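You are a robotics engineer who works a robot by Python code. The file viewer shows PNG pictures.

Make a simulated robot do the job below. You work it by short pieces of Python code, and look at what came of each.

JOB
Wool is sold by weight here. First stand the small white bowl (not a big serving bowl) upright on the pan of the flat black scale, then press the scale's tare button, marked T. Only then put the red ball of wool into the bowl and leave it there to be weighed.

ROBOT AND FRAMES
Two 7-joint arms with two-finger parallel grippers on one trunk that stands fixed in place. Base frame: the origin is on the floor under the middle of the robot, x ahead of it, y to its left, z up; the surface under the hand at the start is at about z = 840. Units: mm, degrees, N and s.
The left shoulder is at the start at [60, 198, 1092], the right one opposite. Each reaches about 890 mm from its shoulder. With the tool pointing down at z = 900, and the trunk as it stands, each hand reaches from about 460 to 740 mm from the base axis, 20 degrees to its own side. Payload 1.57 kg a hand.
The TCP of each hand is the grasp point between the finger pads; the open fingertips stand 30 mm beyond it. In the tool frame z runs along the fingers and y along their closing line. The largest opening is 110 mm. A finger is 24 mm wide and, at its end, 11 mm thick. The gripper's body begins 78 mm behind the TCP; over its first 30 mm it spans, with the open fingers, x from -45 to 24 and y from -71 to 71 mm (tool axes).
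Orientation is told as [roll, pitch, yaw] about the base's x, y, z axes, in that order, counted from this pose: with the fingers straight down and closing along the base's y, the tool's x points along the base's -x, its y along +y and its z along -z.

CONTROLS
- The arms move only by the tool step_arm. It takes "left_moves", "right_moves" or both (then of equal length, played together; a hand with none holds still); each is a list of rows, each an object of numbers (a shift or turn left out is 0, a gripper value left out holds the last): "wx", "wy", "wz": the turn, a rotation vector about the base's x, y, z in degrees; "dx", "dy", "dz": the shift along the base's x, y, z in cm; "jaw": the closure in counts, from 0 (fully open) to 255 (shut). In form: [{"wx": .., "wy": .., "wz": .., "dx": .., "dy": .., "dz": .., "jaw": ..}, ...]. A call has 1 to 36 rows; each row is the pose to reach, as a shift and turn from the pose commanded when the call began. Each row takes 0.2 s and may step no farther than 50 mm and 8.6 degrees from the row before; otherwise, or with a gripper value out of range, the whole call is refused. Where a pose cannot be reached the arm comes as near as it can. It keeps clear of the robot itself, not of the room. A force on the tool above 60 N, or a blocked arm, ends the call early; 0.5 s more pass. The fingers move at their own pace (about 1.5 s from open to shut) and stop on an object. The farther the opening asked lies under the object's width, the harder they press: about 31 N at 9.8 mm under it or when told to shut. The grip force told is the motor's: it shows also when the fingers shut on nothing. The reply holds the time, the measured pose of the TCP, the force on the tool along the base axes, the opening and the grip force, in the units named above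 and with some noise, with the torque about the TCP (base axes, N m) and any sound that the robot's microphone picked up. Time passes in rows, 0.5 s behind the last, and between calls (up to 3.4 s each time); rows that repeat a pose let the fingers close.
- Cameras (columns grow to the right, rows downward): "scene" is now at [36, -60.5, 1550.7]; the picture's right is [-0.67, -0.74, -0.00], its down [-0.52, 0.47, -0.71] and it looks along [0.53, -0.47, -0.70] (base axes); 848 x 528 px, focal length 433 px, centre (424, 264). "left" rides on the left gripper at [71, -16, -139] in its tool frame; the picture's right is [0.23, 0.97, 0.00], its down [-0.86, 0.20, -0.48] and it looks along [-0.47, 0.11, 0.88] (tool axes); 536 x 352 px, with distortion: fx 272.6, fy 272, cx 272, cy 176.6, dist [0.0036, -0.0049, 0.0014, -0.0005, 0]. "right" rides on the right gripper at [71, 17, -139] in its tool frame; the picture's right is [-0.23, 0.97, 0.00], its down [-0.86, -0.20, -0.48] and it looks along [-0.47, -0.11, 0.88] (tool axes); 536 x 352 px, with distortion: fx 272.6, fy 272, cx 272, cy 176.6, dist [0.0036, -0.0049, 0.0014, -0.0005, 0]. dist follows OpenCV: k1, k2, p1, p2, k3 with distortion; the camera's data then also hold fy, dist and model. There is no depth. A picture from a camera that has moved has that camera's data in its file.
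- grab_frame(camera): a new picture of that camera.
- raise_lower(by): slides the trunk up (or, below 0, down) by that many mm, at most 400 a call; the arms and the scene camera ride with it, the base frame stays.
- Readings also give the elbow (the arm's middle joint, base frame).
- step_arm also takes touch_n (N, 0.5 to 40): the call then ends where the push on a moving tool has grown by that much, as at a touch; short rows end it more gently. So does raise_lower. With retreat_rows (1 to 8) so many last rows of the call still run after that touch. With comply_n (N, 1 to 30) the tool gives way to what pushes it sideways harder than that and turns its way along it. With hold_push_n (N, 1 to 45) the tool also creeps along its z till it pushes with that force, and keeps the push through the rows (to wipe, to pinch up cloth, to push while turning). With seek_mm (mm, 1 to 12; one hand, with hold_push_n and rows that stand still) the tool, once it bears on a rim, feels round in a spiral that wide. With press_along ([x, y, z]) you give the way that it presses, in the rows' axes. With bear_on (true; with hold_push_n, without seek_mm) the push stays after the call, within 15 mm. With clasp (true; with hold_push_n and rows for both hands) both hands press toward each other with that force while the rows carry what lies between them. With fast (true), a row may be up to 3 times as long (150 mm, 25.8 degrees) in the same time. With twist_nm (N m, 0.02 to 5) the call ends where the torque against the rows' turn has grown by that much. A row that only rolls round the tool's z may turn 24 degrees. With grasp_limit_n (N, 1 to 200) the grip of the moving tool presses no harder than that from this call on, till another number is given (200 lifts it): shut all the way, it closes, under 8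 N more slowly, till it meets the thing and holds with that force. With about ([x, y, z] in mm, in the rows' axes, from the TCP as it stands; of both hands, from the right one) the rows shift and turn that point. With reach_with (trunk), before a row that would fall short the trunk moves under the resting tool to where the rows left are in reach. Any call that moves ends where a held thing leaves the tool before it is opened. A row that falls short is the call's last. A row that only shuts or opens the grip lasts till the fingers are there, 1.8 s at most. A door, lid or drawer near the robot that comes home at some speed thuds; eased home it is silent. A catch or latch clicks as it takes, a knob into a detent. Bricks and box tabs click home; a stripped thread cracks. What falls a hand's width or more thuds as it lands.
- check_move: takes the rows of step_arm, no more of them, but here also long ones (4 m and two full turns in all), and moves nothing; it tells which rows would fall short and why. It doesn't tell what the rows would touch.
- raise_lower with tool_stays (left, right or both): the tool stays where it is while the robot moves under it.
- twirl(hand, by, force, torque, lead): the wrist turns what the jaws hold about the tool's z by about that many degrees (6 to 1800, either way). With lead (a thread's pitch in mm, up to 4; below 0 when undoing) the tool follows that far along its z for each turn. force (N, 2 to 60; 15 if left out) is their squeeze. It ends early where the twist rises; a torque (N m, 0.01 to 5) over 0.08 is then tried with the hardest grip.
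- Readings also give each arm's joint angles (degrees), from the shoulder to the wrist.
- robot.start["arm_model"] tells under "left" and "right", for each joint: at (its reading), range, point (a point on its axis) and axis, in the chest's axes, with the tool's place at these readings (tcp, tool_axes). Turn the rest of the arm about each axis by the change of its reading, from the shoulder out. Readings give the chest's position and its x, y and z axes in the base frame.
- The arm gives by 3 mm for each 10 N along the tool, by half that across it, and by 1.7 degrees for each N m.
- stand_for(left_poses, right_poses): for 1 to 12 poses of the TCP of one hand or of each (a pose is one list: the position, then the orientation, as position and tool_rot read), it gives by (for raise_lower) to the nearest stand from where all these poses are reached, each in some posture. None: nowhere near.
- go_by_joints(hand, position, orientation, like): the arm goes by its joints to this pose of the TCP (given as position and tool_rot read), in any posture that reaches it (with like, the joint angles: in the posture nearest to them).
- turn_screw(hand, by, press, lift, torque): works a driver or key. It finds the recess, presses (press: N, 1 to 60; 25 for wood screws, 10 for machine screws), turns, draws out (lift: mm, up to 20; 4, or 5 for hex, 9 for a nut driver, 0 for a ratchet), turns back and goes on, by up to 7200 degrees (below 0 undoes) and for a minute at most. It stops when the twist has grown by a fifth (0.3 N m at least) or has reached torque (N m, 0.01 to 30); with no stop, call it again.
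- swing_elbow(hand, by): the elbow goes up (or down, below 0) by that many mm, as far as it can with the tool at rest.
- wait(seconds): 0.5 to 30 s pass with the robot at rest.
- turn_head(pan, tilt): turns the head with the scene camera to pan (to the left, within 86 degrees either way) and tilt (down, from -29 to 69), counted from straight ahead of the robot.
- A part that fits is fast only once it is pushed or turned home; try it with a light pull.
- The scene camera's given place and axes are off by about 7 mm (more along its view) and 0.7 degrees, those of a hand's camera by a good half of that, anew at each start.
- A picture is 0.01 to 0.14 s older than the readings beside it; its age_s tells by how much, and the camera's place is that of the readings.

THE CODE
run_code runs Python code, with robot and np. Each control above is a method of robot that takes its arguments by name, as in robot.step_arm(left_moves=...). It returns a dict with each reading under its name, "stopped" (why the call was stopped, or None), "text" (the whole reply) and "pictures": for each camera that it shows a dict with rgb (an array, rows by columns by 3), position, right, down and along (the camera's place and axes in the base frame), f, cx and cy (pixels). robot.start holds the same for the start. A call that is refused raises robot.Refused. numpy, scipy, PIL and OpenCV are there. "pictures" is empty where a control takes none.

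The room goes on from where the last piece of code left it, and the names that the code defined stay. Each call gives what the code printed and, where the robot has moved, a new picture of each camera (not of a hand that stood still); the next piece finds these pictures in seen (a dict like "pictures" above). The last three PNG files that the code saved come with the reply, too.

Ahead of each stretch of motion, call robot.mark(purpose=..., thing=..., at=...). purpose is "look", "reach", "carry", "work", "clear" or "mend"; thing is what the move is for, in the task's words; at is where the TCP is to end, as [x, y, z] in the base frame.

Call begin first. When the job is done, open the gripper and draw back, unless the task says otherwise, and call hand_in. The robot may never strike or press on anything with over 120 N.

Request:
begin()

```text
The code runs in /workdir/runs/start0.
time_s: 0.0
left_position: [384.8, -71.2, 1129.9]
left_tool_rot: [0.0, -0.1, 0.1]
left_ft_force: [0.1, 0.1, 0.1]
left_wrist_torque: [0.01, -0.01, -0.05]
left_opening: 109.8
left_grip_force: 0.0
left_joint angles: [-74.5, 26.5, -36.1, 90.2, 0.0, 80.8, 39.6]
left_elbow: [124.5, 144.2, 1392.9]
right_position: [187.1, -578.2, 1091.4]
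right_tool_rot: [0.1, 0.0, 0.0]
right_ft_force: [0.6, 0.5, -0.9]
right_wrist_torque: [0.0, 0.0, 0.02]
right_opening: 110.0
right_grip_force: 0.0
right_joint angles: [79.6, -13.2, 11.6, 100.4, -5.0, 73.9, -67.3]
right_elbow: [60.2, -268.5, 1394.7]
trunk travel left (down, up): [-540.0, 50.0]
chest position: [1.0, -0.7, 1091.7]
chest axes: [[1.0, 0.0, -0.0006], [0.0, 1.0, 0.0013], [0.0006, -0.0013, 1.0]]
head pan, tilt: [-42.0, 44.7]
at 0 s; pictures: scene, right, left
```

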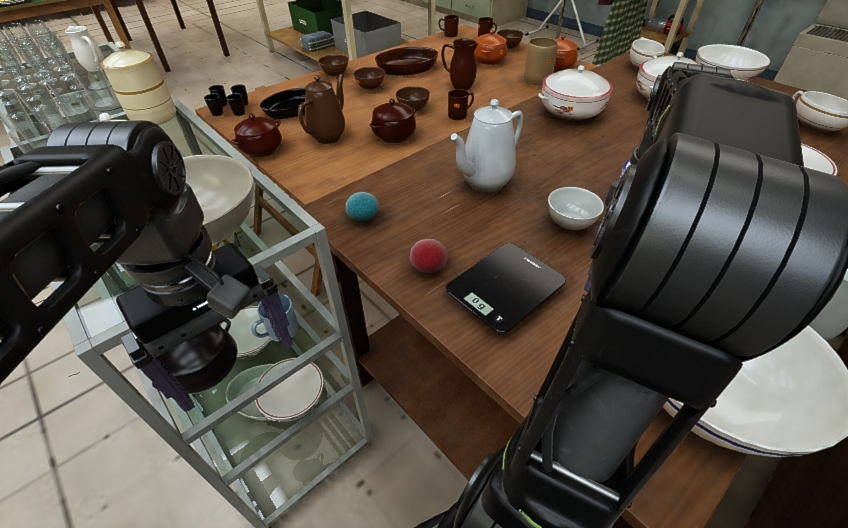

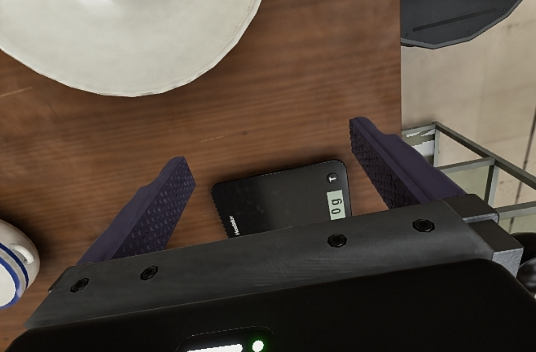

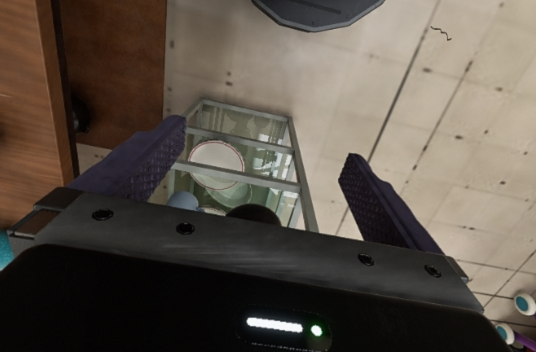

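```python
from PIL import Image
import cv2
S=robot.start
print(S.keys())
for k,p in S['pictures'].items():
    print(k,{a:(b if a!='rgb' else b.shape) for a,b in p.items()})
print(S['arm_model'])
def crop(p,x0,y0,x1,y1,s,name):
    im=Image.fromarray(p['rgb'][y0:y1,x0:x1]).resize(((x1-x0)*s,(y1-y0)*s),Image.BICUBIC); im.save(name)
crop(S['pictures']['scene'],390,160,630,350,5,'a.png')
crop(S['pictures']['right'],190,130,380,260,6,'b.png')
```

```text
dict_keys(['stopped', 'text', 'time_s', 'left_position', 'left_tool_rot', 'left_ft_force', 'left_wrist_torque', 'left_opening', 'left_grip_force', 'left_joint angles', 'left_elbow', 'right_position', 'right_tool_rot', 'right_ft_force', 'right_wrist_torque', 'right_opening', 'right_grip_force', 'right_joint angles', 'right_elbow', 'trunk travel left (down, up)', 'chest position', 'chest axes', 'head pan, tilt', 'pictures', 'arm_model'])
scene {'position': array([  36. ,  -60.5, 1550.7]), 'right': array([-6.689e-01, -7.433e-01, -5.000e-04]), 'down': array([-0.5229,  0.4711, -0.7104]), 'along': array([ 0.5283, -0.4749, -0.7038]), 'f': 432.6, 'cx': 424.0, 'cy': 264.0, 'age_s': 0.088, 'rgb': (528, 848, 3)}
right {'position': array([ 115.4, -561.5, 1231. ]), 'right': array([2.268e-01, 9.739e-01, 5.000e-04]), 'down': array([ 0.8558, -0.1996,  0.4771]), 'along': array([ 0.4648, -0.1078, -0.8788]), 'f': 272.6, 'cx': 272.0, 'cy': 176.6, 'fy': 272.0, 'dist': array([ 0.0036, -0.0049,  0.0014, -0.0005,  0.    ]), 'model': 'radial', 'age_s': 0.086, 'rgb': (352, 536, 3)}
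left {'position': array([ 313.5,  -87.6, 1268. ]), 'right': array([-0.2278,  0.9737, -0.0014]), 'down': array([0.8551, 0.2007, 0.4782]), 'along': array([ 0.4659,  0.1078, -0.8782]), 'f': 272.6, 'cx': 272.0, 'cy': 176.6, 'fy': 272.0, 'dist': array([ 0.0036, -0.0049,  0.0014, -0.0005,  0.    ]), 'model': 'radial', 'age_s': 0.094, 'rgb': (352, 536, 3)}
{'left': {'at': [-74.52, 26.52, -36.11, 90.2, -0.04, 80.77, 39.63], 'range': [[-129.0, 129.0], [-84.0, 118.0], [-147.0, 147.0], [2.0, 147.0], [-164.0, 164.0], [-81.0, 81.0], [-172.0, 172.0]], 'point': [[59.4, 144.7, -150.5], [59.3, 199.9, 0.0], [70.3, 191.0, 91.3], [123.3, 147.5, 298.9], [209.2, 76.4, 317.8], [382.4, -67.2, 282.2], [382.6, -67.4, 212.2]], 'axis': [[-0.0006, 0.3441, 0.9389], [0.9638, 0.2506, -0.0912], [-0.1186, 0.0962, -0.9883], [0.6379, 0.7702, -0.0016], [-0.7606, 0.6302, 0.1561], [0.638, 0.7701, -0.0008], [-0.0028, 0.0034, 1.0]], 'slides': [False, False, False, False, False, False, False], 'tcp': [383.1, -68.0, 39.2], 'tool_axes': [[-1.0, 0.0001, -0.0028], [0.0001, 1.0, -0.0034], [0.0028, -0.0034, -1.0]]}, 'right': {'at': [79.65, -13.22, 11.62, 100.45, -4.98, 73.91, -67.3], 'range': [[-129.0, 129.0], [-84.0, 118.0], [-147.0, 147.0], [2.0, 147.0], [-164.0, 164.0], [-81.0, 81.0], [-172.0, 172.0]], 'point': [[59.4, -142.2, -150.1], [59.3, -197.0, 0.5], [55.4, -208.2, 92.2], [59.8, -267.6, 302.5], [100.5, -373.0, 307.5], [185.0, -575.1, 244.8], [185.0, -575.2, 174.8]], 'axis': [[0.0006, 0.3417, -0.9398], [0.9837, 0.1689, 0.062], [-0.0417, -0.1211, 0.9918], [0.9283, 0.3624, 0.0833], [0.371, -0.8868, -0.2755], [0.9225, 0.3859, -0.0001], [0.0006, -0.0016, -1.0]], 'slides': [False, False, False, False, False, False, False], 'tcp': [185.1, -575.5, 1.8], 'tool_axes': [[-1.0, 0.0, -0.0006], [0.0, 1.0, -0.0016], [0.0006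, -0.0016, -1.0]]}}
at 0 s; pictures: a.png, b.png
```

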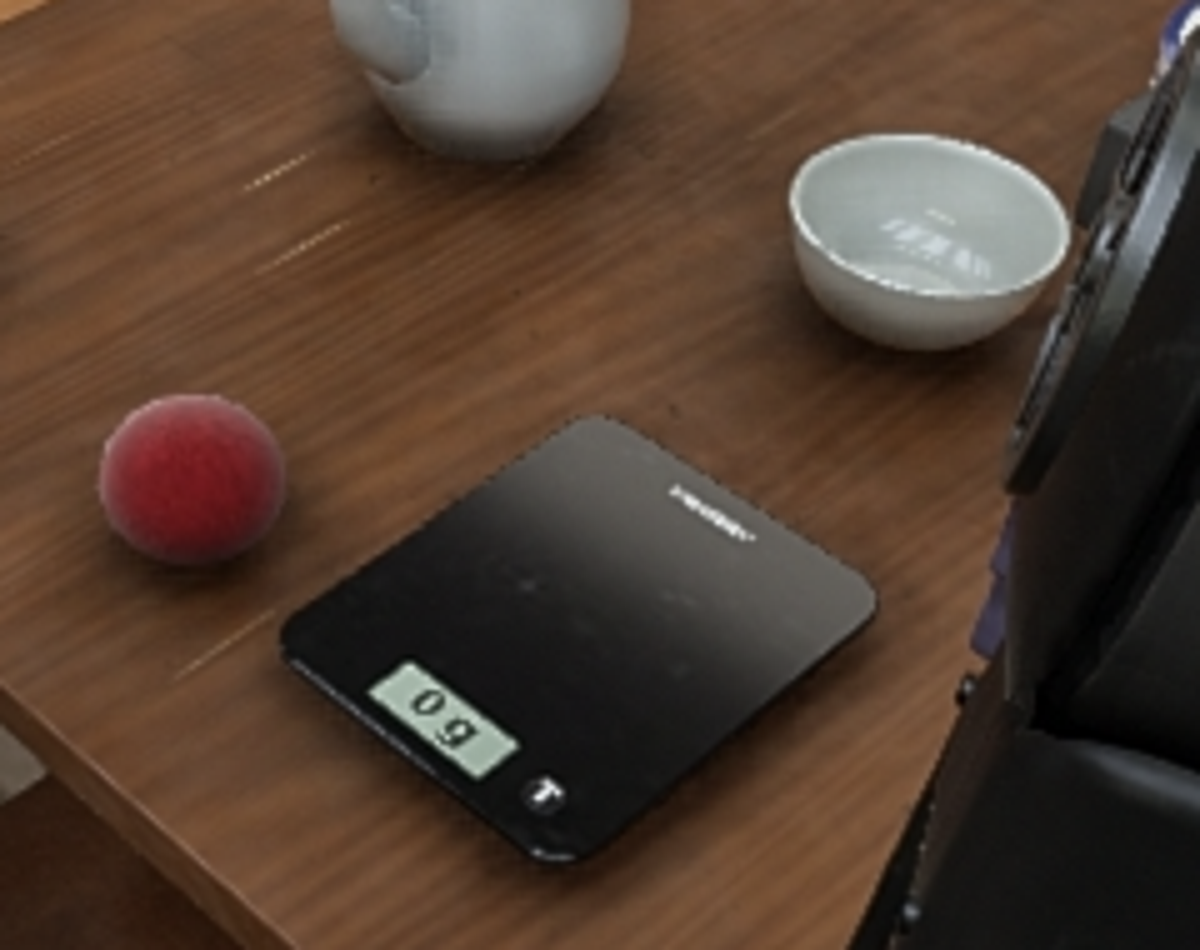

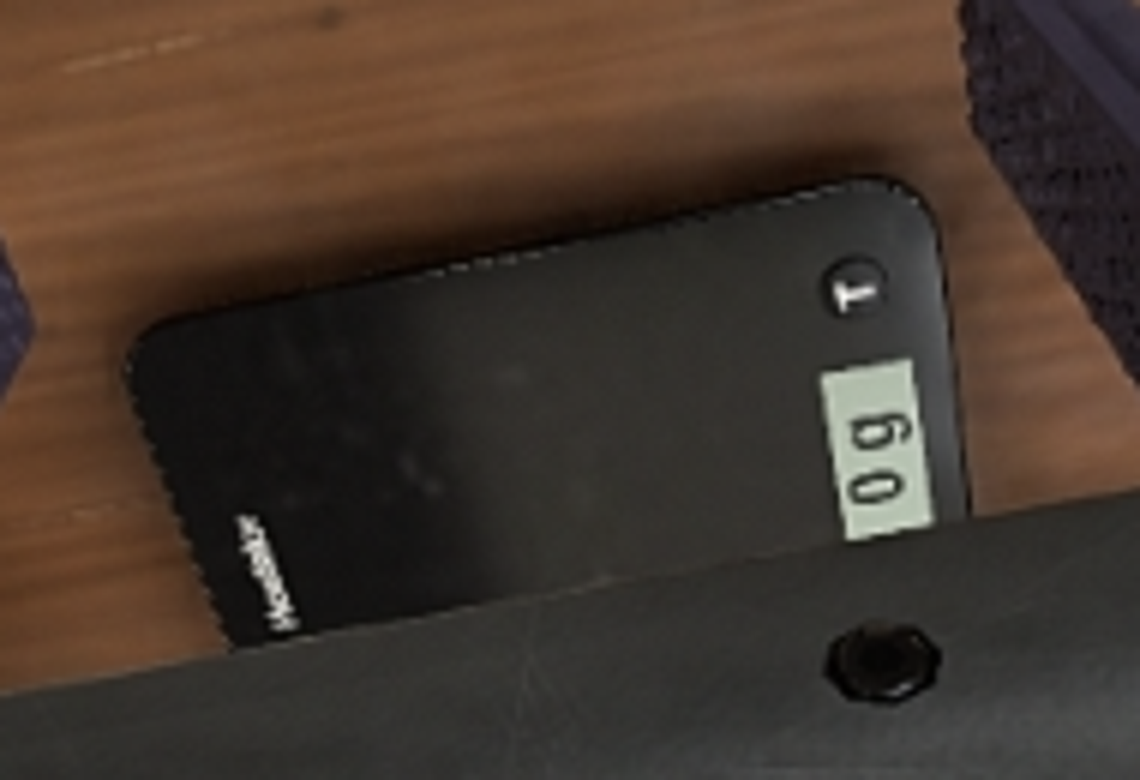

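```python
def ray(p,u,v):
    if 'dist' in p:
        K=np.array([[p['f'],0,p['cx']],[0,p['fy'],p['cy']],[0,0,1]])
        x,y=cv2.undistortPoints(np.array([[[u,v]]],float),K,np.array(p['dist']))[0,0]
    else:
        x=(u-p['cx'])/p['f'];y=(v-p['cy'])/p['f']
    d=p['right']*x+p['down']*y+p['along']; return np.array(p['position']),d/np.linalg.norm(d)
def onz(p,u,v,z):
    o,d=ray(p,u,v); return o+d*(z-o[2])/d[2]
def tri(*rs):
    A=np.zeros((3,3));b=np.zeros(3)
    for o,d in rs:
        M=np.eye(3)-np.outer(d,d);A+=M;b+=M@o
    X=np.linalg.solve(A,b)
    return X,[np.linalg.norm(np.cross(X-o,d)) for o,d in rs]
def proj(p,X):
    X=np.atleast_2d(X)-p['position']
    x=X@p['right']/(X@p['along']);y=X@p['down']/(X@p['along'])
    if 'dist' in p:
        k1,k2,p1,p2,k3=p['dist'];r2=x*x+y*y;c=1+k1*r2+k2*r2*r2
        x,y=x*c+2*p1*x*y+p2*(r2+2*x*x),y*c+p1*(r2+2*y*y)+2*p2*x*y
    return np.c_[x*p['f']+p['cx'],y*p.get('fy',p['f'])+p['cy']]
np.set_printoptions(precision=1,suppress=True)
sc=S['pictures']['scene'];rc=S['pictures']['right']
A=lambda u,v:(390+(u+.5)/5-.5,160+(v+.5)/5-.5)
B=lambda u,v:(190+(u+.5)/6-.5,130+(v+.5)/6-.5)
for n,a,b in [('T',(546,793),(855,292)),('disp1',(520,742),(821,374)),('disp2',(477,780),(911,359)),('logo end',(754,539),(249,516))]:
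    print(n,tri(ray(sc,*A(*a)),ray(rc,*B(*b))))
for z in (840,860):
  print(z)
  for n,a in [('c1',(592,405)),('c2',(890,595)),('c3',(556,872)),('c4',(270,640)),('T',(546,793))]:
    print(n,onz(sc,*A(*a),z))
print('ball',onz(sc,*A(192,479),875))
for z in (890,900,910):
    print([onz(sc,*A(*a),z) for a in [(790,200),(1070,235),(900,134),(950,297)]])
print('teapot',onz(sc,489,180,845),onz(sc,495,103,1060))
```

```text
T (array([ 326.6, -519.5,  880.3]), [np.float64(2.6654648395632212), np.float64(2.6654648395633838)])
disp1 (array([ 349.8, -530.9,  879.8]), [np.float64(3.61284013748726), np.float64(3.6128401374873875)])
disp2 (array([ 351.7, -507.5,  875.6]), [np.float64(2.273842966647742), np.float64(2.2738429666477025)])
logo end (array([ 352.3, -681.9,  890.5]), [np.float64(3.81267400958954), np.float64(3.8126740095894784)])
840
c1 [ 491.7 -749.   840. ]
c2 [ 317.8 -749.5  840. ]
c3 [ 318.  -521.1  840. ]
c4 [ 485.3 -522.6  840. ]
T [ 347.1 -548.5  840. ]
860
c1 [ 478.9 -729.7  860. ]
c2 [ 309.8 -730.1  860. ]
c3 [ 310.1 -508.1  860. ]
c4 [ 472.7 -509.6  860. ]
T [ 338.4 -534.7  860. ]
ball [ 557.7 -541.7  875. ]
[array([ 494.4, -897.1,  890. ]), array([ 382.7, -977.2,  890. ]), array([ 490.9, -988.3,  890. ]), array([ 394.7, -890.2,  890. ])]
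[array([ 487.5, -884.4,  900. ]), array([ 377.5, -963.3,  900. ]), array([ 484. , -974.2,  900. ]), array([ 389.3, -877.7,  900. ])]
[array([ 480.5, -871.7,  910. ]), array([ 372.2, -949.4,  910. ]), array([ 477.1, -960.2,  910. ]), array([ 383.9, -865.1,  910. ])]
teapot [ 696.1 -906.   845. ] [ 720.6 -922.7 1060. ]
at 0 s; pictures: none, as the robot has not moved
```

```python
fr={c:[robot.grab_frame(camera=c)['pictures'][c] for i in range(6)] for c in ('scene','right','left')}
def avg(l):
    p=dict(l[0]);p['rgb']=np.mean([q['rgb'] for q in l],0).round().astype(np.uint8);return p
sc0,rc0,lc0=avg(fr['scene']),avg(fr['right']),avg(fr['left'])
print(sc0['position'],rc0['position'],lc0['position'])
crop(sc0,535,175,615,240,14,'a.png')
crop(rc0,0,0,536,352,2,'b.png')
crop(lc0,0,0,536,352,2,'c.png')
print('tureen',onz(rc0,38,255,900),onz(rc0,0,220,900),onz(rc0,10,300,900))
print('big bowl',[onz(rc0,*a,930) for a in [(135,97),(0,50),(260,0)]])
```

```text
[  36.   -60.5 1550.7] [ 115.4 -561.5 1231. ] [ 313.5  -87.6 1268. ]
tureen [  345.4 -1007.1   900. ] [  269.4 -1018.8   900. ] [  431.6 -1126.9   900. ]
big bowl [array([ 145. , -720.6,  930. ]), array([  70.9, -831.3,  930. ]), array([  89.6, -566.7,  930. ])]
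at 0 s; pictures: a.png, b.png, c.png
```

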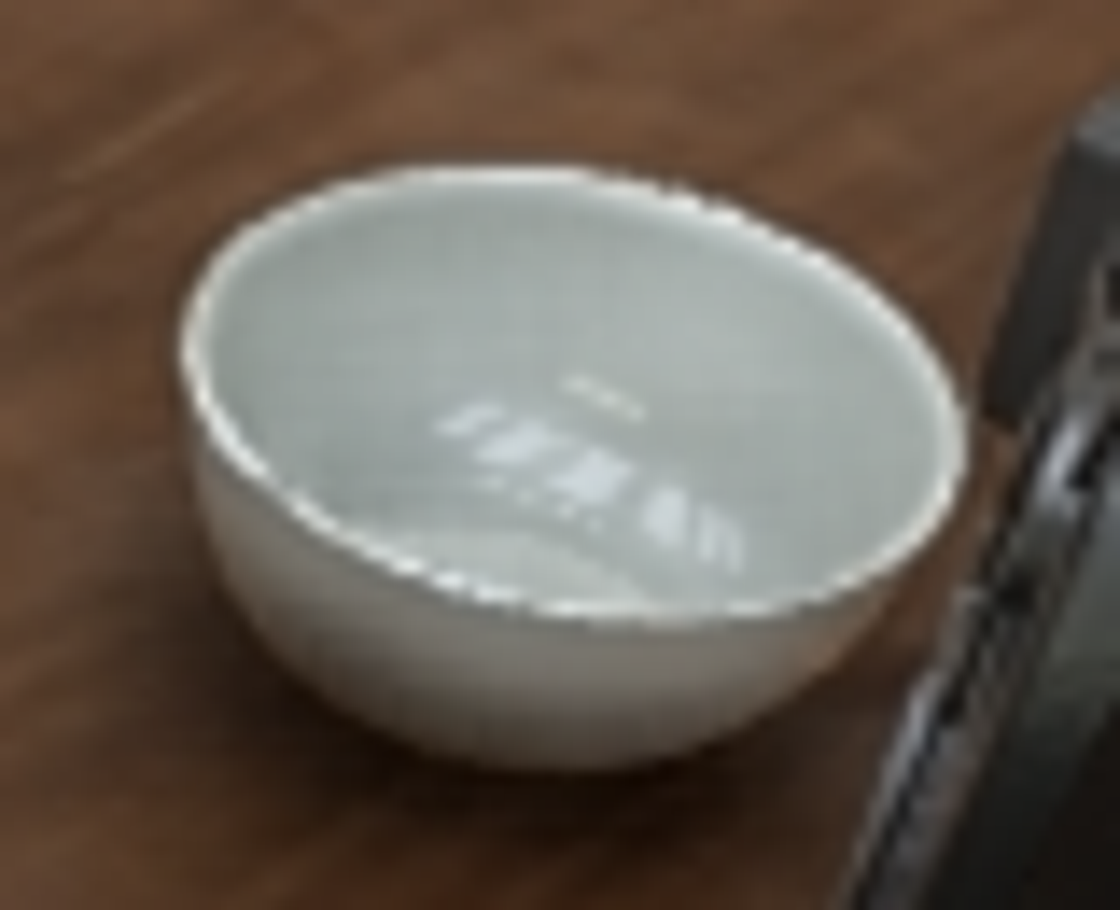

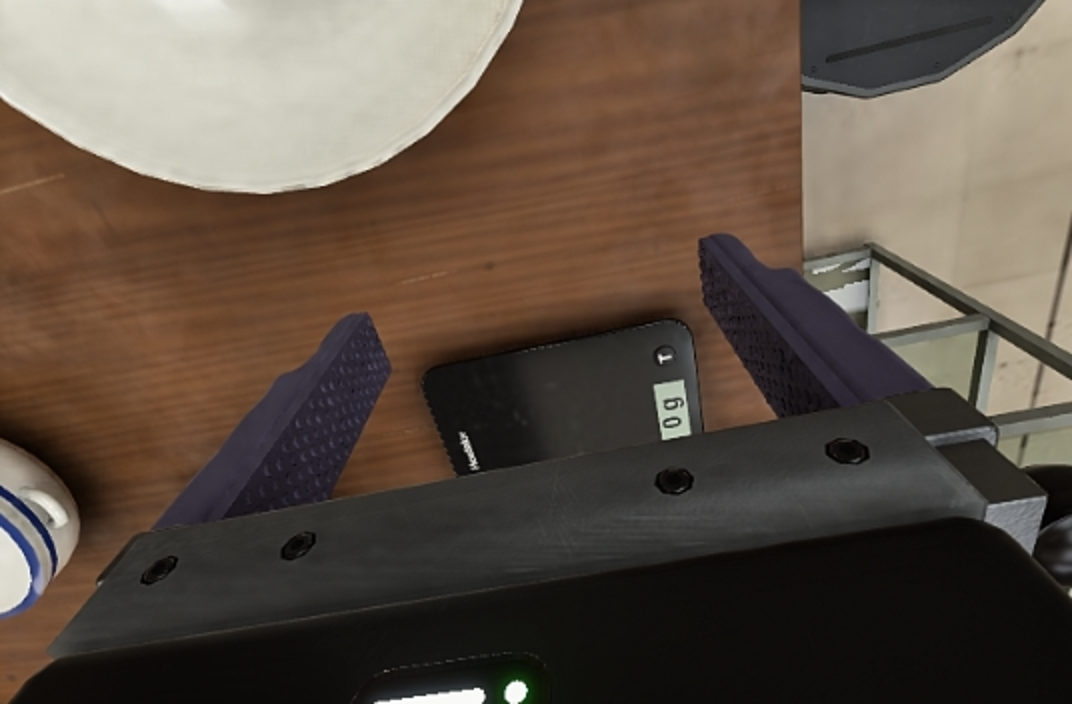

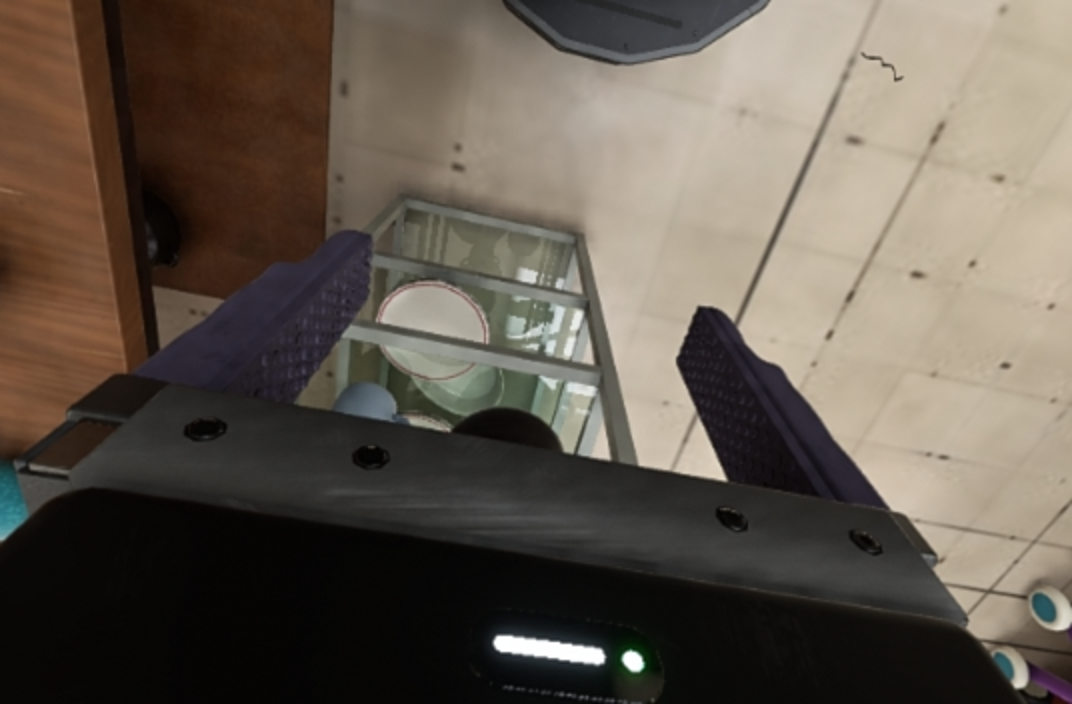

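```python
from scipy.optimize import least_squares
from scipy.spatial.transform import Rotation as Rot, Slerp
for z in (830,840,850,860):
    print(z,'R',onz(rc0,400,10,z),onz(rc0,401.5,125,z),'L',onz(lc0,36,0,z),onz(lc0,62.5,180,z),'S',onz(sc0,*A(0,685),z),onz(sc0,*A(298,948),z))
C=lambda u,v:(535+(u+.5)/14-.5,175+(v+.5)/14-.5)
rimS=[C(*a) for a in [(178,350),(205,275),(290,205),(400,168),(510,162),(620,175),(740,210),(850,275),(935,360),(968,440),(940,520),(860,582),(770,614),(660,624),(540,615),(420,582),(300,522),(215,440)]]
lowS=[C(*a) for a in [(195,460),(222,560),(280,650),(370,722),(470,762),(570,773),(680,755),(780,700),(850,632)]]
def fitcirc(P):
    r=least_squares(lambda q:np.hypot(P[:,0]-q[0],P[:,1]-q[1])-q[2],[*P[:,:2].mean(0),60]);return r.x,np.std(r.fun)
for z in (895,905,915):
    c,e=fitcirc(np.array([onz(sc0,*a,z) for a in rimS]));print(z,c,e)
    # envelope
    print([ (d,round(min(np.hypot(*(onz(sc0,*a,z-d)[:2]-c[:2])) for a in lowS),1)) for d in range(5,70,5)])
R0=np.diag([-1.,1,-1])
def Rof(rpy): return Rot.from_euler('xyz',rpy,degrees=True)
cur={'p':np.array(S['right_position']),'R':Rof(S['right_tool_rot'])}
def row(p,R,jaw=None,base=None):
    b=base or cur
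    w=(R*b['R'].inv()).as_rotvec(degrees=True);d=(np.array(p)-b['p'])/10
    r=dict(wx=w[0],wy=w[1],wz=w[2],dx=d[0],dy=d[1],dz=d[2]);r={k:float(v) for k,v in r.items()}
    if jaw is not None:r['jaw']=int(round(jaw))
    return r
for tilt in (15,20,25,30,35):
  for yaw in (27,):
    u=np.array([-np.sin(np.radians(yaw)),np.cos(np.radians(yaw)),0])
    p=np.array([432,-920,900])+u*66
    print(tilt,yaw,p,Rof([-tilt,0,yaw]).apply([0,0,-1])*100,robot.check_move(right_moves=[row(p,Rof([-tilt,0,yaw]))])['text'])
```

```text
830 R [ 131.  -399.5  830. ] [ 285.  -398.9  830. ] L [ 352.2 -407.5  830. ] [ 640.5 -407.7  830. ] S [ 551.9 -422.4  830. ] [ 366.  -423.9  830. ]
840 R [ 130.7 -403.6  840. ] [ 280.7 -402.9  840. ] L [ 351.3 -400.2  840. ] [ 633.  -400.4  840. ] S [ 544.7 -417.4  840. ] [ 361.4 -418.8  840. ]
850 R [ 130.3 -407.6  850. ] [ 276.5 -407.   850. ] L [ 350.4 -392.9  850. ] [ 625.6 -393.1  850. ] S [ 537.6 -412.4  850. ] [ 356.9 -413.8  850. ]
860 R [ 129.9 -411.7  860. ] [ 272.3 -411.   860. ] L [ 349.6 -385.6  860. ] [ 618.1 -385.8  860. ] S [ 530.4 -407.4  860. ] [ 352.3 -408.8  860. ]
895 [ 438.6 -934.2   68.8] 0.8466818405237833
[(5, np.float64(71.2)), (10, np.float64(67.7)), (15, np.float64(64.7)), (20, np.float64(62.4)), (25, np.float64(60.8)), (30, np.float64(59.9)), (35, np.float64(56.8)), (40, np.float64(54.1)), (45, np.float64(50.8)), (50, np.float64(46.4)), (55, np.float64(41.4)), (60, np.float64(35.6)), (65, np.float64(29.6))]
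905 [ 432.5 -920.9   67.7] 0.8337691999789572
[(5, np.float64(70.0)), (10, np.float64(66.5)), (15, np.float64(63.6)), (20, np.float64(61.4)), (25, np.float64(59.8)), (30, np.float64(58.9)), (35, np.float64(55.6)), (40, np.float64(53.0)), (45, np.float64(49.4)), (50, np.float64(45.1)), (55, np.float64(39.8)), (60, np.float64(34.0)), (65, np.float64(27.9))]
915 [ 426.3 -907.5   66.7] 0.8208565594341496
[(5, np.float64(68.9)), (10, np.float64(65.4)), (15, np.float64(62.5)), (20, np.float64(60.3)), (25, np.float64(58.8)), (30, np.float64(57.7)), (35, np.float64(54.4)), (40, np.float64(51.9)), (45, np.float64(48.0)), (50, np.float64(43.8)), (55, np.float64(38.2)), (60, np.float64(32.4)), (65, np.float64(26.2))]
15 27 [ 402.  -861.2  900. ] [ 11.8 -23.1 -96.6] right hand would fall short: row 1 (row 1: the arm is stretched; short by 52.0 mm and 4.0 degrees; no clear posture reaches the last pose from here; it does with the tool turned by [-27.0, -14.0, 0.0] degrees about the base axes; with reach_with the robot looks for a place from which the rows are in reach)
20 27 [ 402.  -861.2  900. ] [ 15.5 -30.5 -94. ] right hand would fall short: row 1 (row 1: the arm is stretched; short by 22.0 mm and 2.0 degrees; no clear posture reaches the last pose from here; it does with the tool turned by [-27.0, -14.0, 0.0] degrees about the base axes; with reach_with the robot looks for a place from which the rows are in reach)
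25 27 [ 402.  -861.2  900. ] [ 19.2 -37.7 -90.6] every row is in reach
30 27 [ 402.  -861.2  900. ] [ 22.7 -44.6 -86.6] every row is in reach
35 27 [ 402.  -861.2  900. ] [ 26.  -51.1 -81.9] every row is in reach
at 0 s; pictures: scene
```

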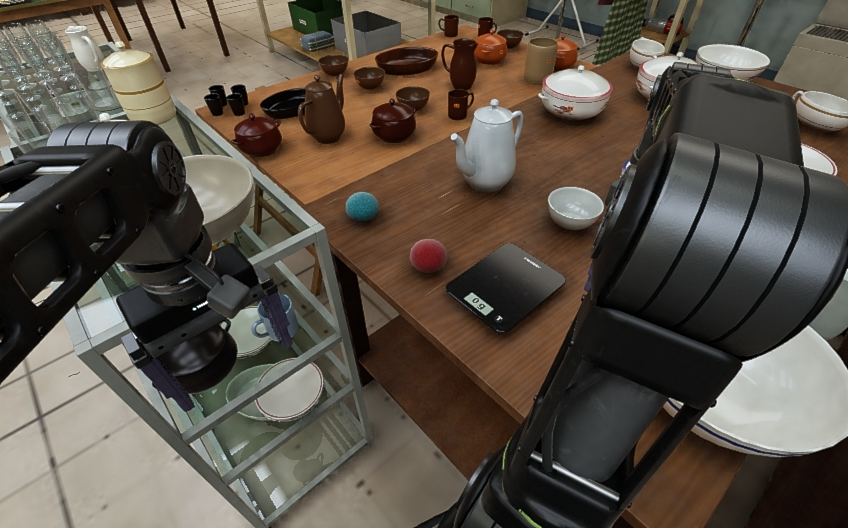

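```python
cur={'p':np.array(S['right_position']),'R':Rof([0,0,0]),'jaw':0}
def jaw_of(mm): return 255*(1-mm/110)
def plan(pts,R,jaw=None,step=36,astep=6,n=None,rspan=(0,1),jspan=(0,1)):
    # Bezier through control points pts (last = goal), eased
    P=np.array([cur['p']]+[np.array(q,float) for q in pts])
    def bez(t):
        Q=P.copy()
        while len(Q)>1:Q=Q[:-1]*(1-t)+Q[1:]*t
        return Q[0]
    ts=np.linspace(0,1,200);X=np.array([bez(t) for t in ts]);L=np.r_[0,np.cumsum(np.linalg.norm(np.diff(X,axis=0),axis=1))]
    ang=np.degrees((R*cur['R'].inv()).magnitude())
    if n is None:n=int(max(3,np.ceil(1.3*max(L[-1]/step,ang/astep/(rspan[1]-rspan[0])))))
    sl=Slerp([0,1],Rot.concatenate([cur['R'],R]));out=[]
    for i in range(1,n+1):
        t=i/n;s=0.45*t+0.55*(0.5-0.5*np.cos(np.pi*t))
        p=np.array([np.interp(s*L[-1],L,X[:,k]) for k in range(3)]) if L[-1]>0 else P[0]
        f=lambda sp:float(np.clip((s-sp[0])/(sp[1]-sp[0]),0,1))
        out.append((p,sl(f(rspan)),None if jaw is None else cur['jaw']+(jaw-cur['jaw'])*f(jspan)))
    return out
def run(pl,**kw):
    r=robot.step_arm(right_moves=[row(*a) for a in pl],**kw)
    if r['stopped']:
        cur['p']=np.array(r['right_position']);cur['R']=Rof(r['right_tool_rot'])
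    else:
        cur['p'],cur['R']=np.array(pl[-1][0]),pl[-1][1]
    js=[a[2] for a in pl if a[2] is not None]
    if js:cur['jaw']=js[-1]
    print('\n'.join(l for l in r['text'].split('\n') if not l.startswith('left')));return r
def chk(pl):print(robot.check_move(right_moves=[row(*a) for a in pl])['text'])
Rg=Rof([-22,0,27]);pre=np.array([380,-811,986.])
pl=plan([[330,-745,1075],pre],Rg,jaw_of(52));chk(pl)
robot.mark(purpose='reach',thing='small white bowl',at=pre.tolist())
r=run(pl)
```

```text
every row is in reach
time_s: 3.8
right_position: [378.0, -811.4, 987.7]
right_tool_rot: [-21.8, 0.3, 26.9]
right_ft_force: [0.3, 0.1, 0.3]
right_wrist_torque: [-0.02, 0.02, -0.01]
right_opening: 51.8
right_grip_force: 0.1
right_joint angles: [66.7, 34.6, 15.9, 51.7, -25.2, 56.9, -78.8]
right_elbow: [149.2, -450.2, 1251.6]
right joints allow a turn about the tool's z of: [270.0, -100.0]
trunk travel left (down, up): [-540.0, 50.0]
chest position: [1.3, -2.3, 1091.0]
chest axes: [[1.0, 0.0, -0.001], [0.0, 1.0, 0.002], [0.001, -0.002, 1.0]]
head pan, tilt: [-42.0, 44.7]
at 4 s; pictures: scene, right
```

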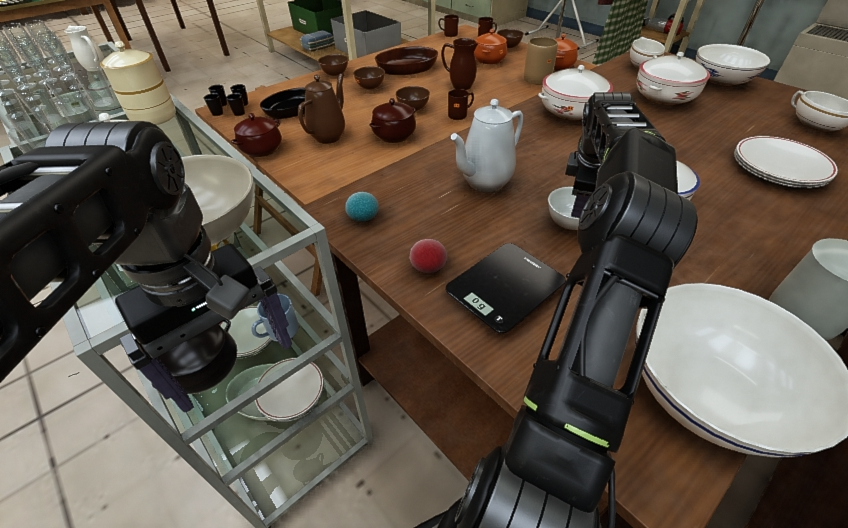

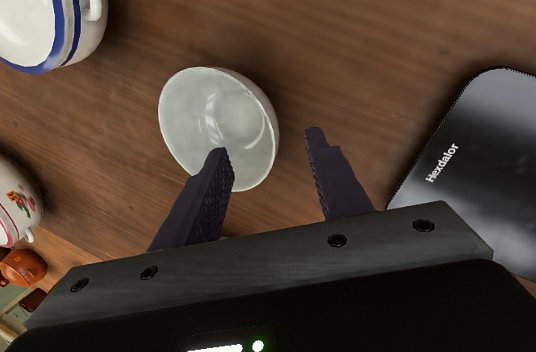

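```python
def snap(c,n=5):return avg([robot.grab_frame(camera=c)['pictures'][c] for i in range(n)])
rc1=snap('right');sc1=snap('scene')
print(rc1['position'],sc1['position'])
crop(rc1,145,55,345,205,6,'a.png')
crop(rc1,376,55,536,215,6,'b.png')
```

```text
[ 284.6 -783.7 1110.7] [  36.5  -61.5 1550.6]
at 4 s; pictures: a.png, b.png
```

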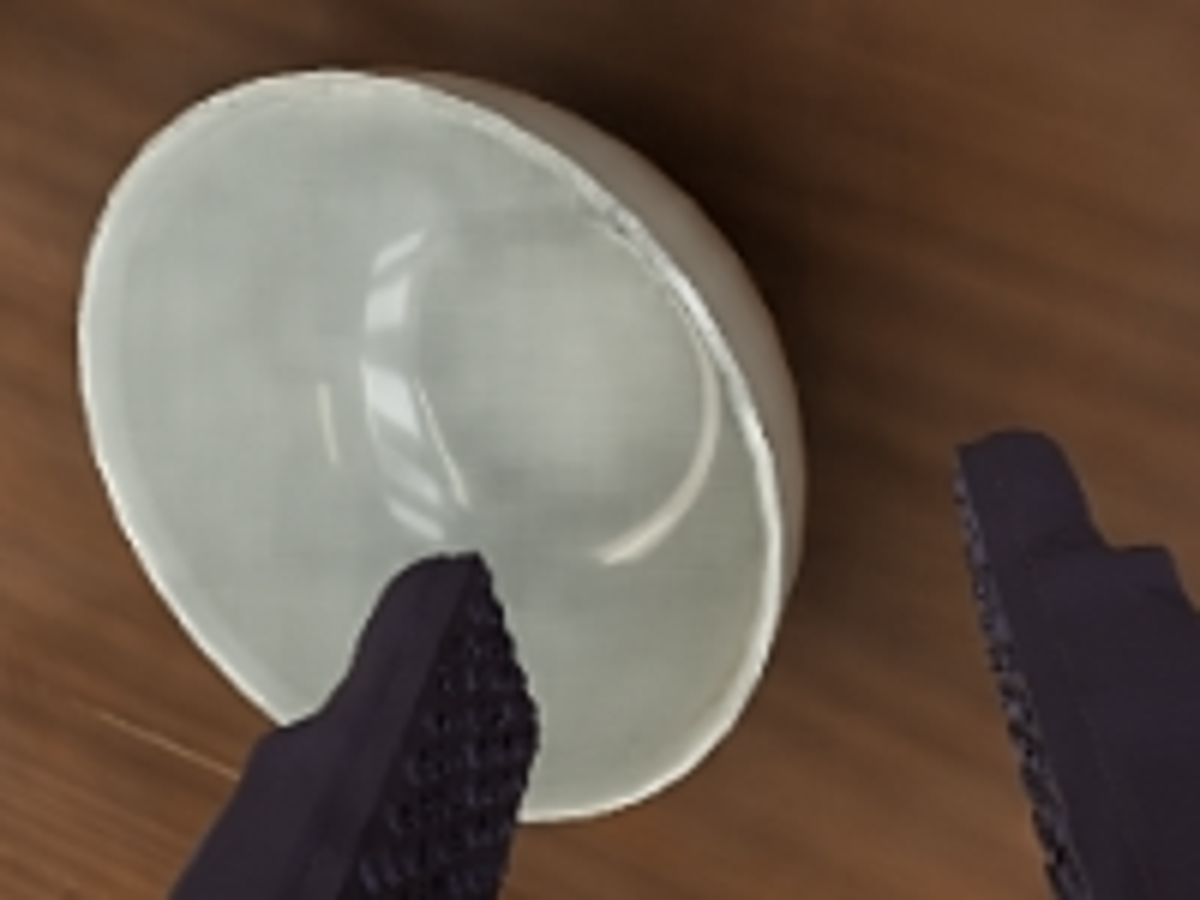

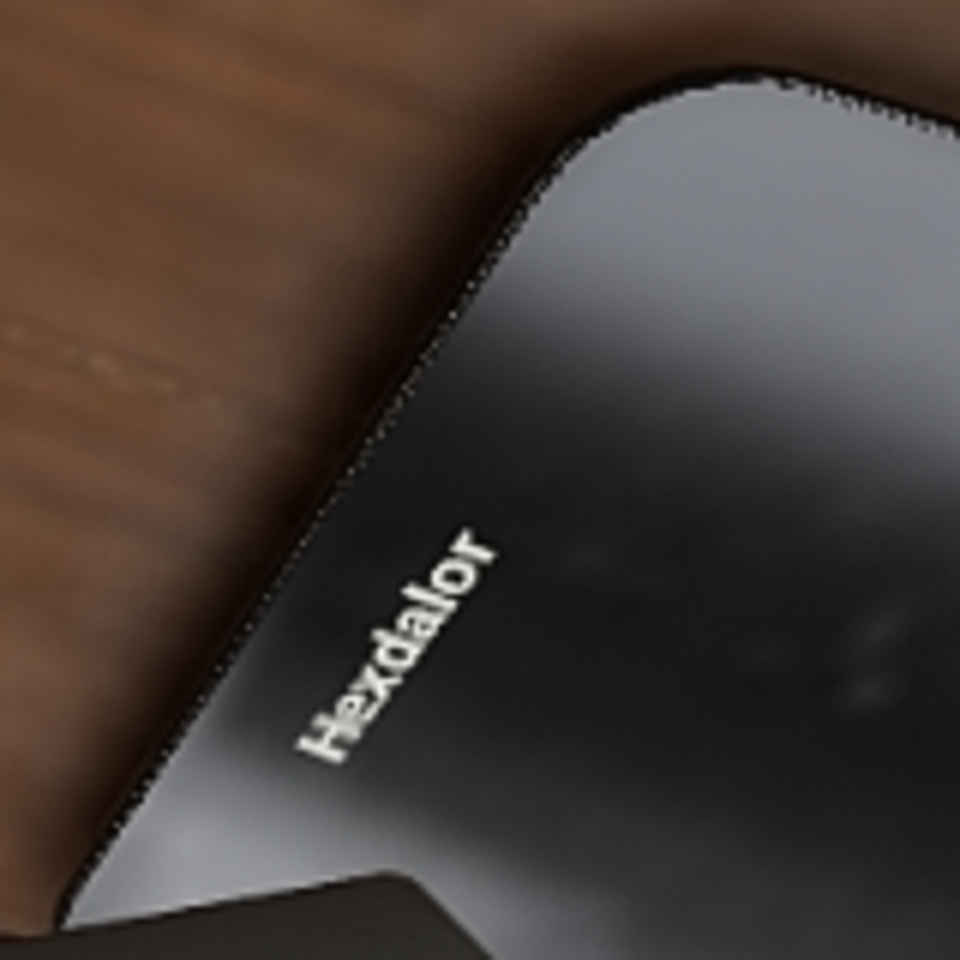

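```python
def M(x0,y0,s):return lambda u,v:(x0+(u+.5)/s-.5,y0+(v+.5)/s-.5)
D=M(145,55,6);E=M(376,55,6)
rimH=[D(*a) for a in [(78,330),(95,225),(150,140),(230,88),(330,69),(430,86),(530,137),(620,205),(700,300),(755,410),(781,520),(777,630),(735,730),(660,795),(560,822),(270,715),(170,605),(105,480)]]
lowH=[D(*a) for a in [(450,76),(540,103),(620,152),(700,228),(760,315),(797,410),(805,490),(798,570)]]
for z in (885,890,895,900,905,910):
    c,e=fitcirc(np.array([onz(rc1,*a,z) for a in rimH]));print(z,c,round(e,2))
    if z in(895,900):print([ (d,float(round(min(np.hypot(*(onz(rc1,*a,z-d)[:2]-c[:2])) for a in lowH),1))) for d in range(5,70,5)])
print('logo r',tri(ray(rc0,*B(249,516)),ray(rc1,*E(482,540))))
print('logo H',tri(ray(rc0,*B(285,630)),ray(rc1,*E(318,757))))
for z in (855,860,865):
    print(z,'T',onz(rc0,*B(855,292),z),'logo',onz(rc0,*B(249,516),z),onz(rc1,*E(482,540),z),onz(sc0,*A(754,539),z))
    print(' edges',onz(rc1,*E(560,160),z),onz(rc1,*E(70,905),z),onz(rc1,*E(950,125),z),onz(rc0,*B(300,290),z),onz(rc0,*B(800,187),z),onz(rc0,*B(968,500),z))
# fingertip check
Rt=Rof(r['right_tool_rot']).as_matrix()@R0
for q in [(12,26,30),(12,-26,30),(-12,-26,30),(6,26,30),(6,-26,30)]:
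    uv=proj(rc1,np.array(r['right_position'])+Rt@np.array(q))[0];print(q,(uv-[145,55]+.5)*6-.5)
```

```text
885 [ 441.2 -906.7   70.9] 0.41
890 [ 437.7 -904.    69.3] 0.4
895 [ 434.3 -901.3   67.7] 0.39
[(5, 68.4), (10, 66.8), (15, 65.3), (20, 63.6), (25, 61.0), (30, 58.4), (35, 55.7), (40, 53.0), (45, 50.4), (50, 47.7), (55, 45.1), (60, 42.4), (65, 39.8)]
900 [ 430.8 -898.6   66.1] 0.38
[(5, 66.7), (10, 65.2), (15, 63.6), (20, 61.9), (25, 59.3), (30, 56.6), (35, 54.0), (40, 51.3), (45, 48.7), (50, 46.0), (55, 43.4), (60, 40.7), (65, 38.1)]
905 [ 427.3 -895.8   64.6] 0.37
910 [ 423.9 -893.1   63. ] 0.36
logo r (array([ 371. , -691.3,  857.9]), [np.float64(0.8250409368856854), np.float64(0.8250409368855934)])
logo H (array([ 411.2, -692.6,  860.1]), [np.float64(0.730711056332357), np.float64(0.7307110563323266)])
855 T [ 338.6 -516.1  855. ] logo [ 372.1 -692.5  855. ] [ 372.8 -689.8  855. ] [ 373.5 -718.6  855. ]
 edges [ 323.2 -709.9  855. ] [ 459.2 -709.6  855. ] [ 307.1 -674.6  855. ] [ 305.  -657.8  855. ] [ 305.1 -525.9  855. ] [ 412.7 -493.5  855. ]
860 T [ 335.6 -516.7  860. ] logo [ 368.6 -690.8  860. ] [ 371.1 -691.7  860. ] [ 371.1 -713.9  860. ]
 edges [ 322.4 -711.3  860. ] [ 455.8 -711.1  860. ] [ 306.6 -676.8  860. ] [ 302.5 -656.5  860. ] [ 302.5 -526.4  860. ] [ 408.8 -494.4  860. ]
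865 T [ 332.7 -517.3  865. ] logo [ 365.2 -689.   865. ] [ 369.4 -693.5  865. ] [ 368.7 -709.2  865. ]
 edges [ 321.6 -712.7  865. ] [ 452.4 -712.5  865. ] [ 306.2 -678.9  865. ] [ 299.9 -655.3  865. ] [ 300.  -526.9  865. ] [ 404.8 -495.3  865. ]
(12, 26, 30) [974.4 434.1]
(12, -26, 30) [508.8 536.8]
(-12, -26, 30) [570.1 722.9]
(6, 26, 30) [983.6 485.9]
(6, -26, 30) [524.8 585.5]
at 4 s; pictures: none, as the robot has not moved
```

```python
u=np.array([-np.sin(np.radians(27)),np.cos(np.radians(27)),0])
bc=np.array([430,-898,898.])
g=bc+62*u+[0,0,-5]+np.array([1.5,0,-1])
Rg=Rof([-21,0,27])
pl=plan([g],Rg,step=20);chk(pl)
robot.mark(purpose='reach',thing='small white bowl',at=g.tolist())
r=run(pl+[(g,Rg,255)])
gp=np.array(r['right_position']);gR=Rof(r['right_tool_rot'])
```

```text
every row is in reach
time_s: 7.4
right_position: [401.4, -840.7, 892.0]
right_tool_rot: [-20.5, 0.0, 26.9]
right_ft_force: [-1.1, 0.7, 3.5]
right_wrist_torque: [0.03, 0.05, 0.0]
right_opening: 3.8
right_grip_force: 30.6
right_joint angles: [63.9, 55.2, 14.5, 28.7, -25.7, 59.4, -82.5]
right_elbow: [187.6, -475.8, 1146.2]
right joints allow a turn about the tool's z of: [260.0, -90.0]
trunk travel left (down, up): [-540.0, 50.0]
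chest position: [1.3, -2.0, 1091.0]
chest axes: [[1.0, 0.0, -0.001], [0.0, 1.0, 0.0016], [0.001, -0.0016, 1.0]]
head pan, tilt: [-42.0, 44.7]
at 7 s; pictures: scene, right
```

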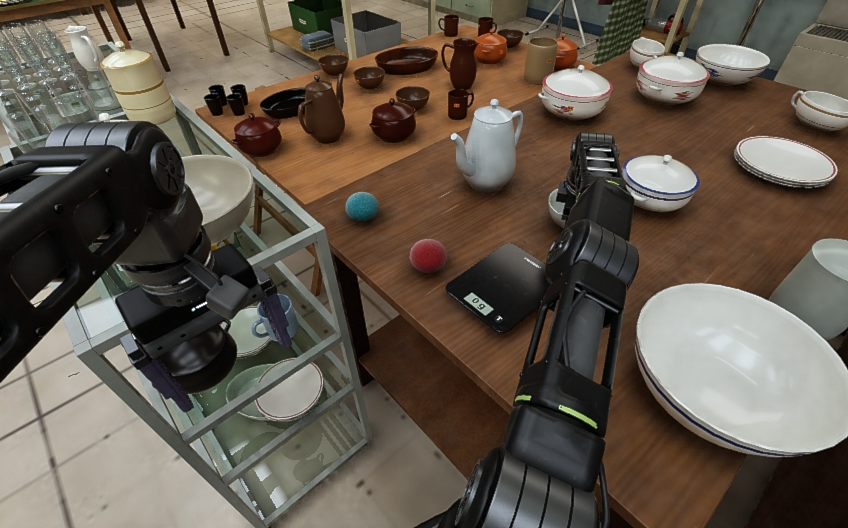

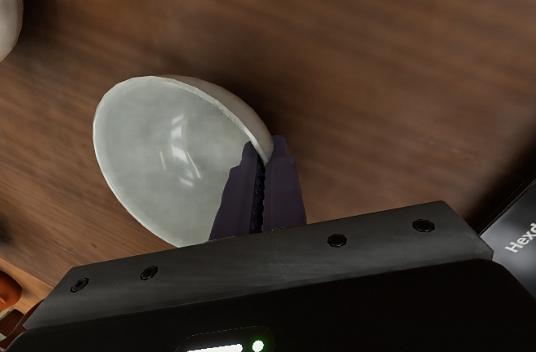

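```python
rc2=snap('right')
crop(rc2,85,65,315,255,5,'a.png')
```

```text
at 7 s; pictures: a.png
```

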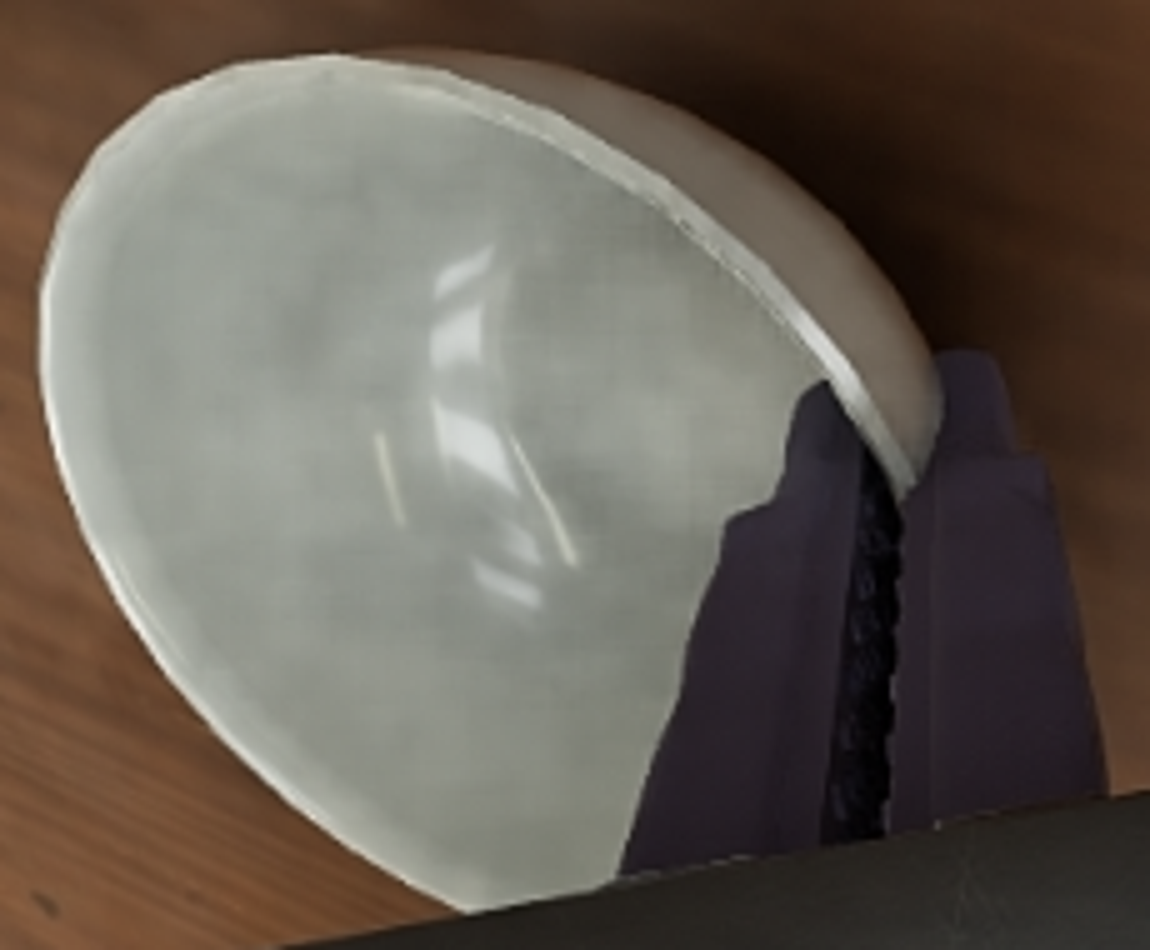

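```python
F=M(85,65,5)
rim2=[F(*a) for a in [(40,330),(55,225),(120,128),(230,66),(335,54),(445,72),(560,118),(665,182),(765,268),(850,368),(912,470),(460,906),(300,808),(170,680),(100,568),(55,450)]]
def fitrim(p,pts,c0,Rr=66.5):
    rs=[ray(p,*a) for a in pts]
    def res(q):
        n=Rot.from_rotvec([q[3],q[4],0],degrees=True).apply([0,0,1]);c=q[:3]
        return [np.linalg.norm(o+d*((c-o)@n)/(d@n)-c)-Rr for o,d in rs]
    s=least_squares(res,[*c0,0,0]);return s.x,np.std(s.fun)
print(fitrim(rc1,rimH,bc));print(fitrim(rc2,rim2,bc))
for z in (895,898,901): print(z,fitcirc(np.array([onz(rc2,*a,z) for a in rim2])))
```

```text
(array([ 430.8, -898.5,  900.4,    0.6,    0.7]), np.float64(0.15046217799420916))
(array([ 431.8, -898. ,  899.6,   -1.8,   -1.5]), np.float64(0.23947386254491754))
895 (array([ 438.7, -900.9,   72. ]), np.float64(0.8520869549676537))
898 (array([ 435.6, -898.8,   70.2]), np.float64(0.831151157548302))
901 (array([ 432.4, -896.7,   68.4]), np.float64(0.8102153601289259))
at 7 s; pictures: none, as the robot has not moved
```

```python
h=np.array([357,-565,927.])
pl=plan([[400,-835,1000],[357,-570,1000],h],Rg,step=32);chk(pl)
robot.mark(purpose='carry',thing='small white bowl',at=[357,-565,913])
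r=run(pl)
rc3=snap('right');crop(rc3,85,65,315,255,5,'a.png')
```

```text
every row is in reach
time_s: 11.1
right_position: [355.9, -563.6, 928.2]
right_tool_rot: [-20.8, -0.2, 27.0]
right_ft_force: [-0.7, -0.1, -2.2]
right_wrist_torque: [0.09, 0.07, 0.04]
right_opening: 3.8
right_grip_force: 30.9
right_joint angles: [59.2, 3.0, 15.5, 119.0, -43.7, 30.0, -39.6]
right_elbow: [93.9, -340.7, 1364.0]
right joints allow a turn about the tool's z of: [210.0, -130.0]
trunk travel left (down, up): [-540.0, 50.0]
chest position: [1.3, -1.8, 1091.0]
chest axes: [[1.0, 0.0, -0.001], [0.0, 1.0, 0.0015], [0.001, -0.0015, 1.0]]
head pan, tilt: [-42.0, 44.7]
at 11 s; pictures: scene, right, a.png
```

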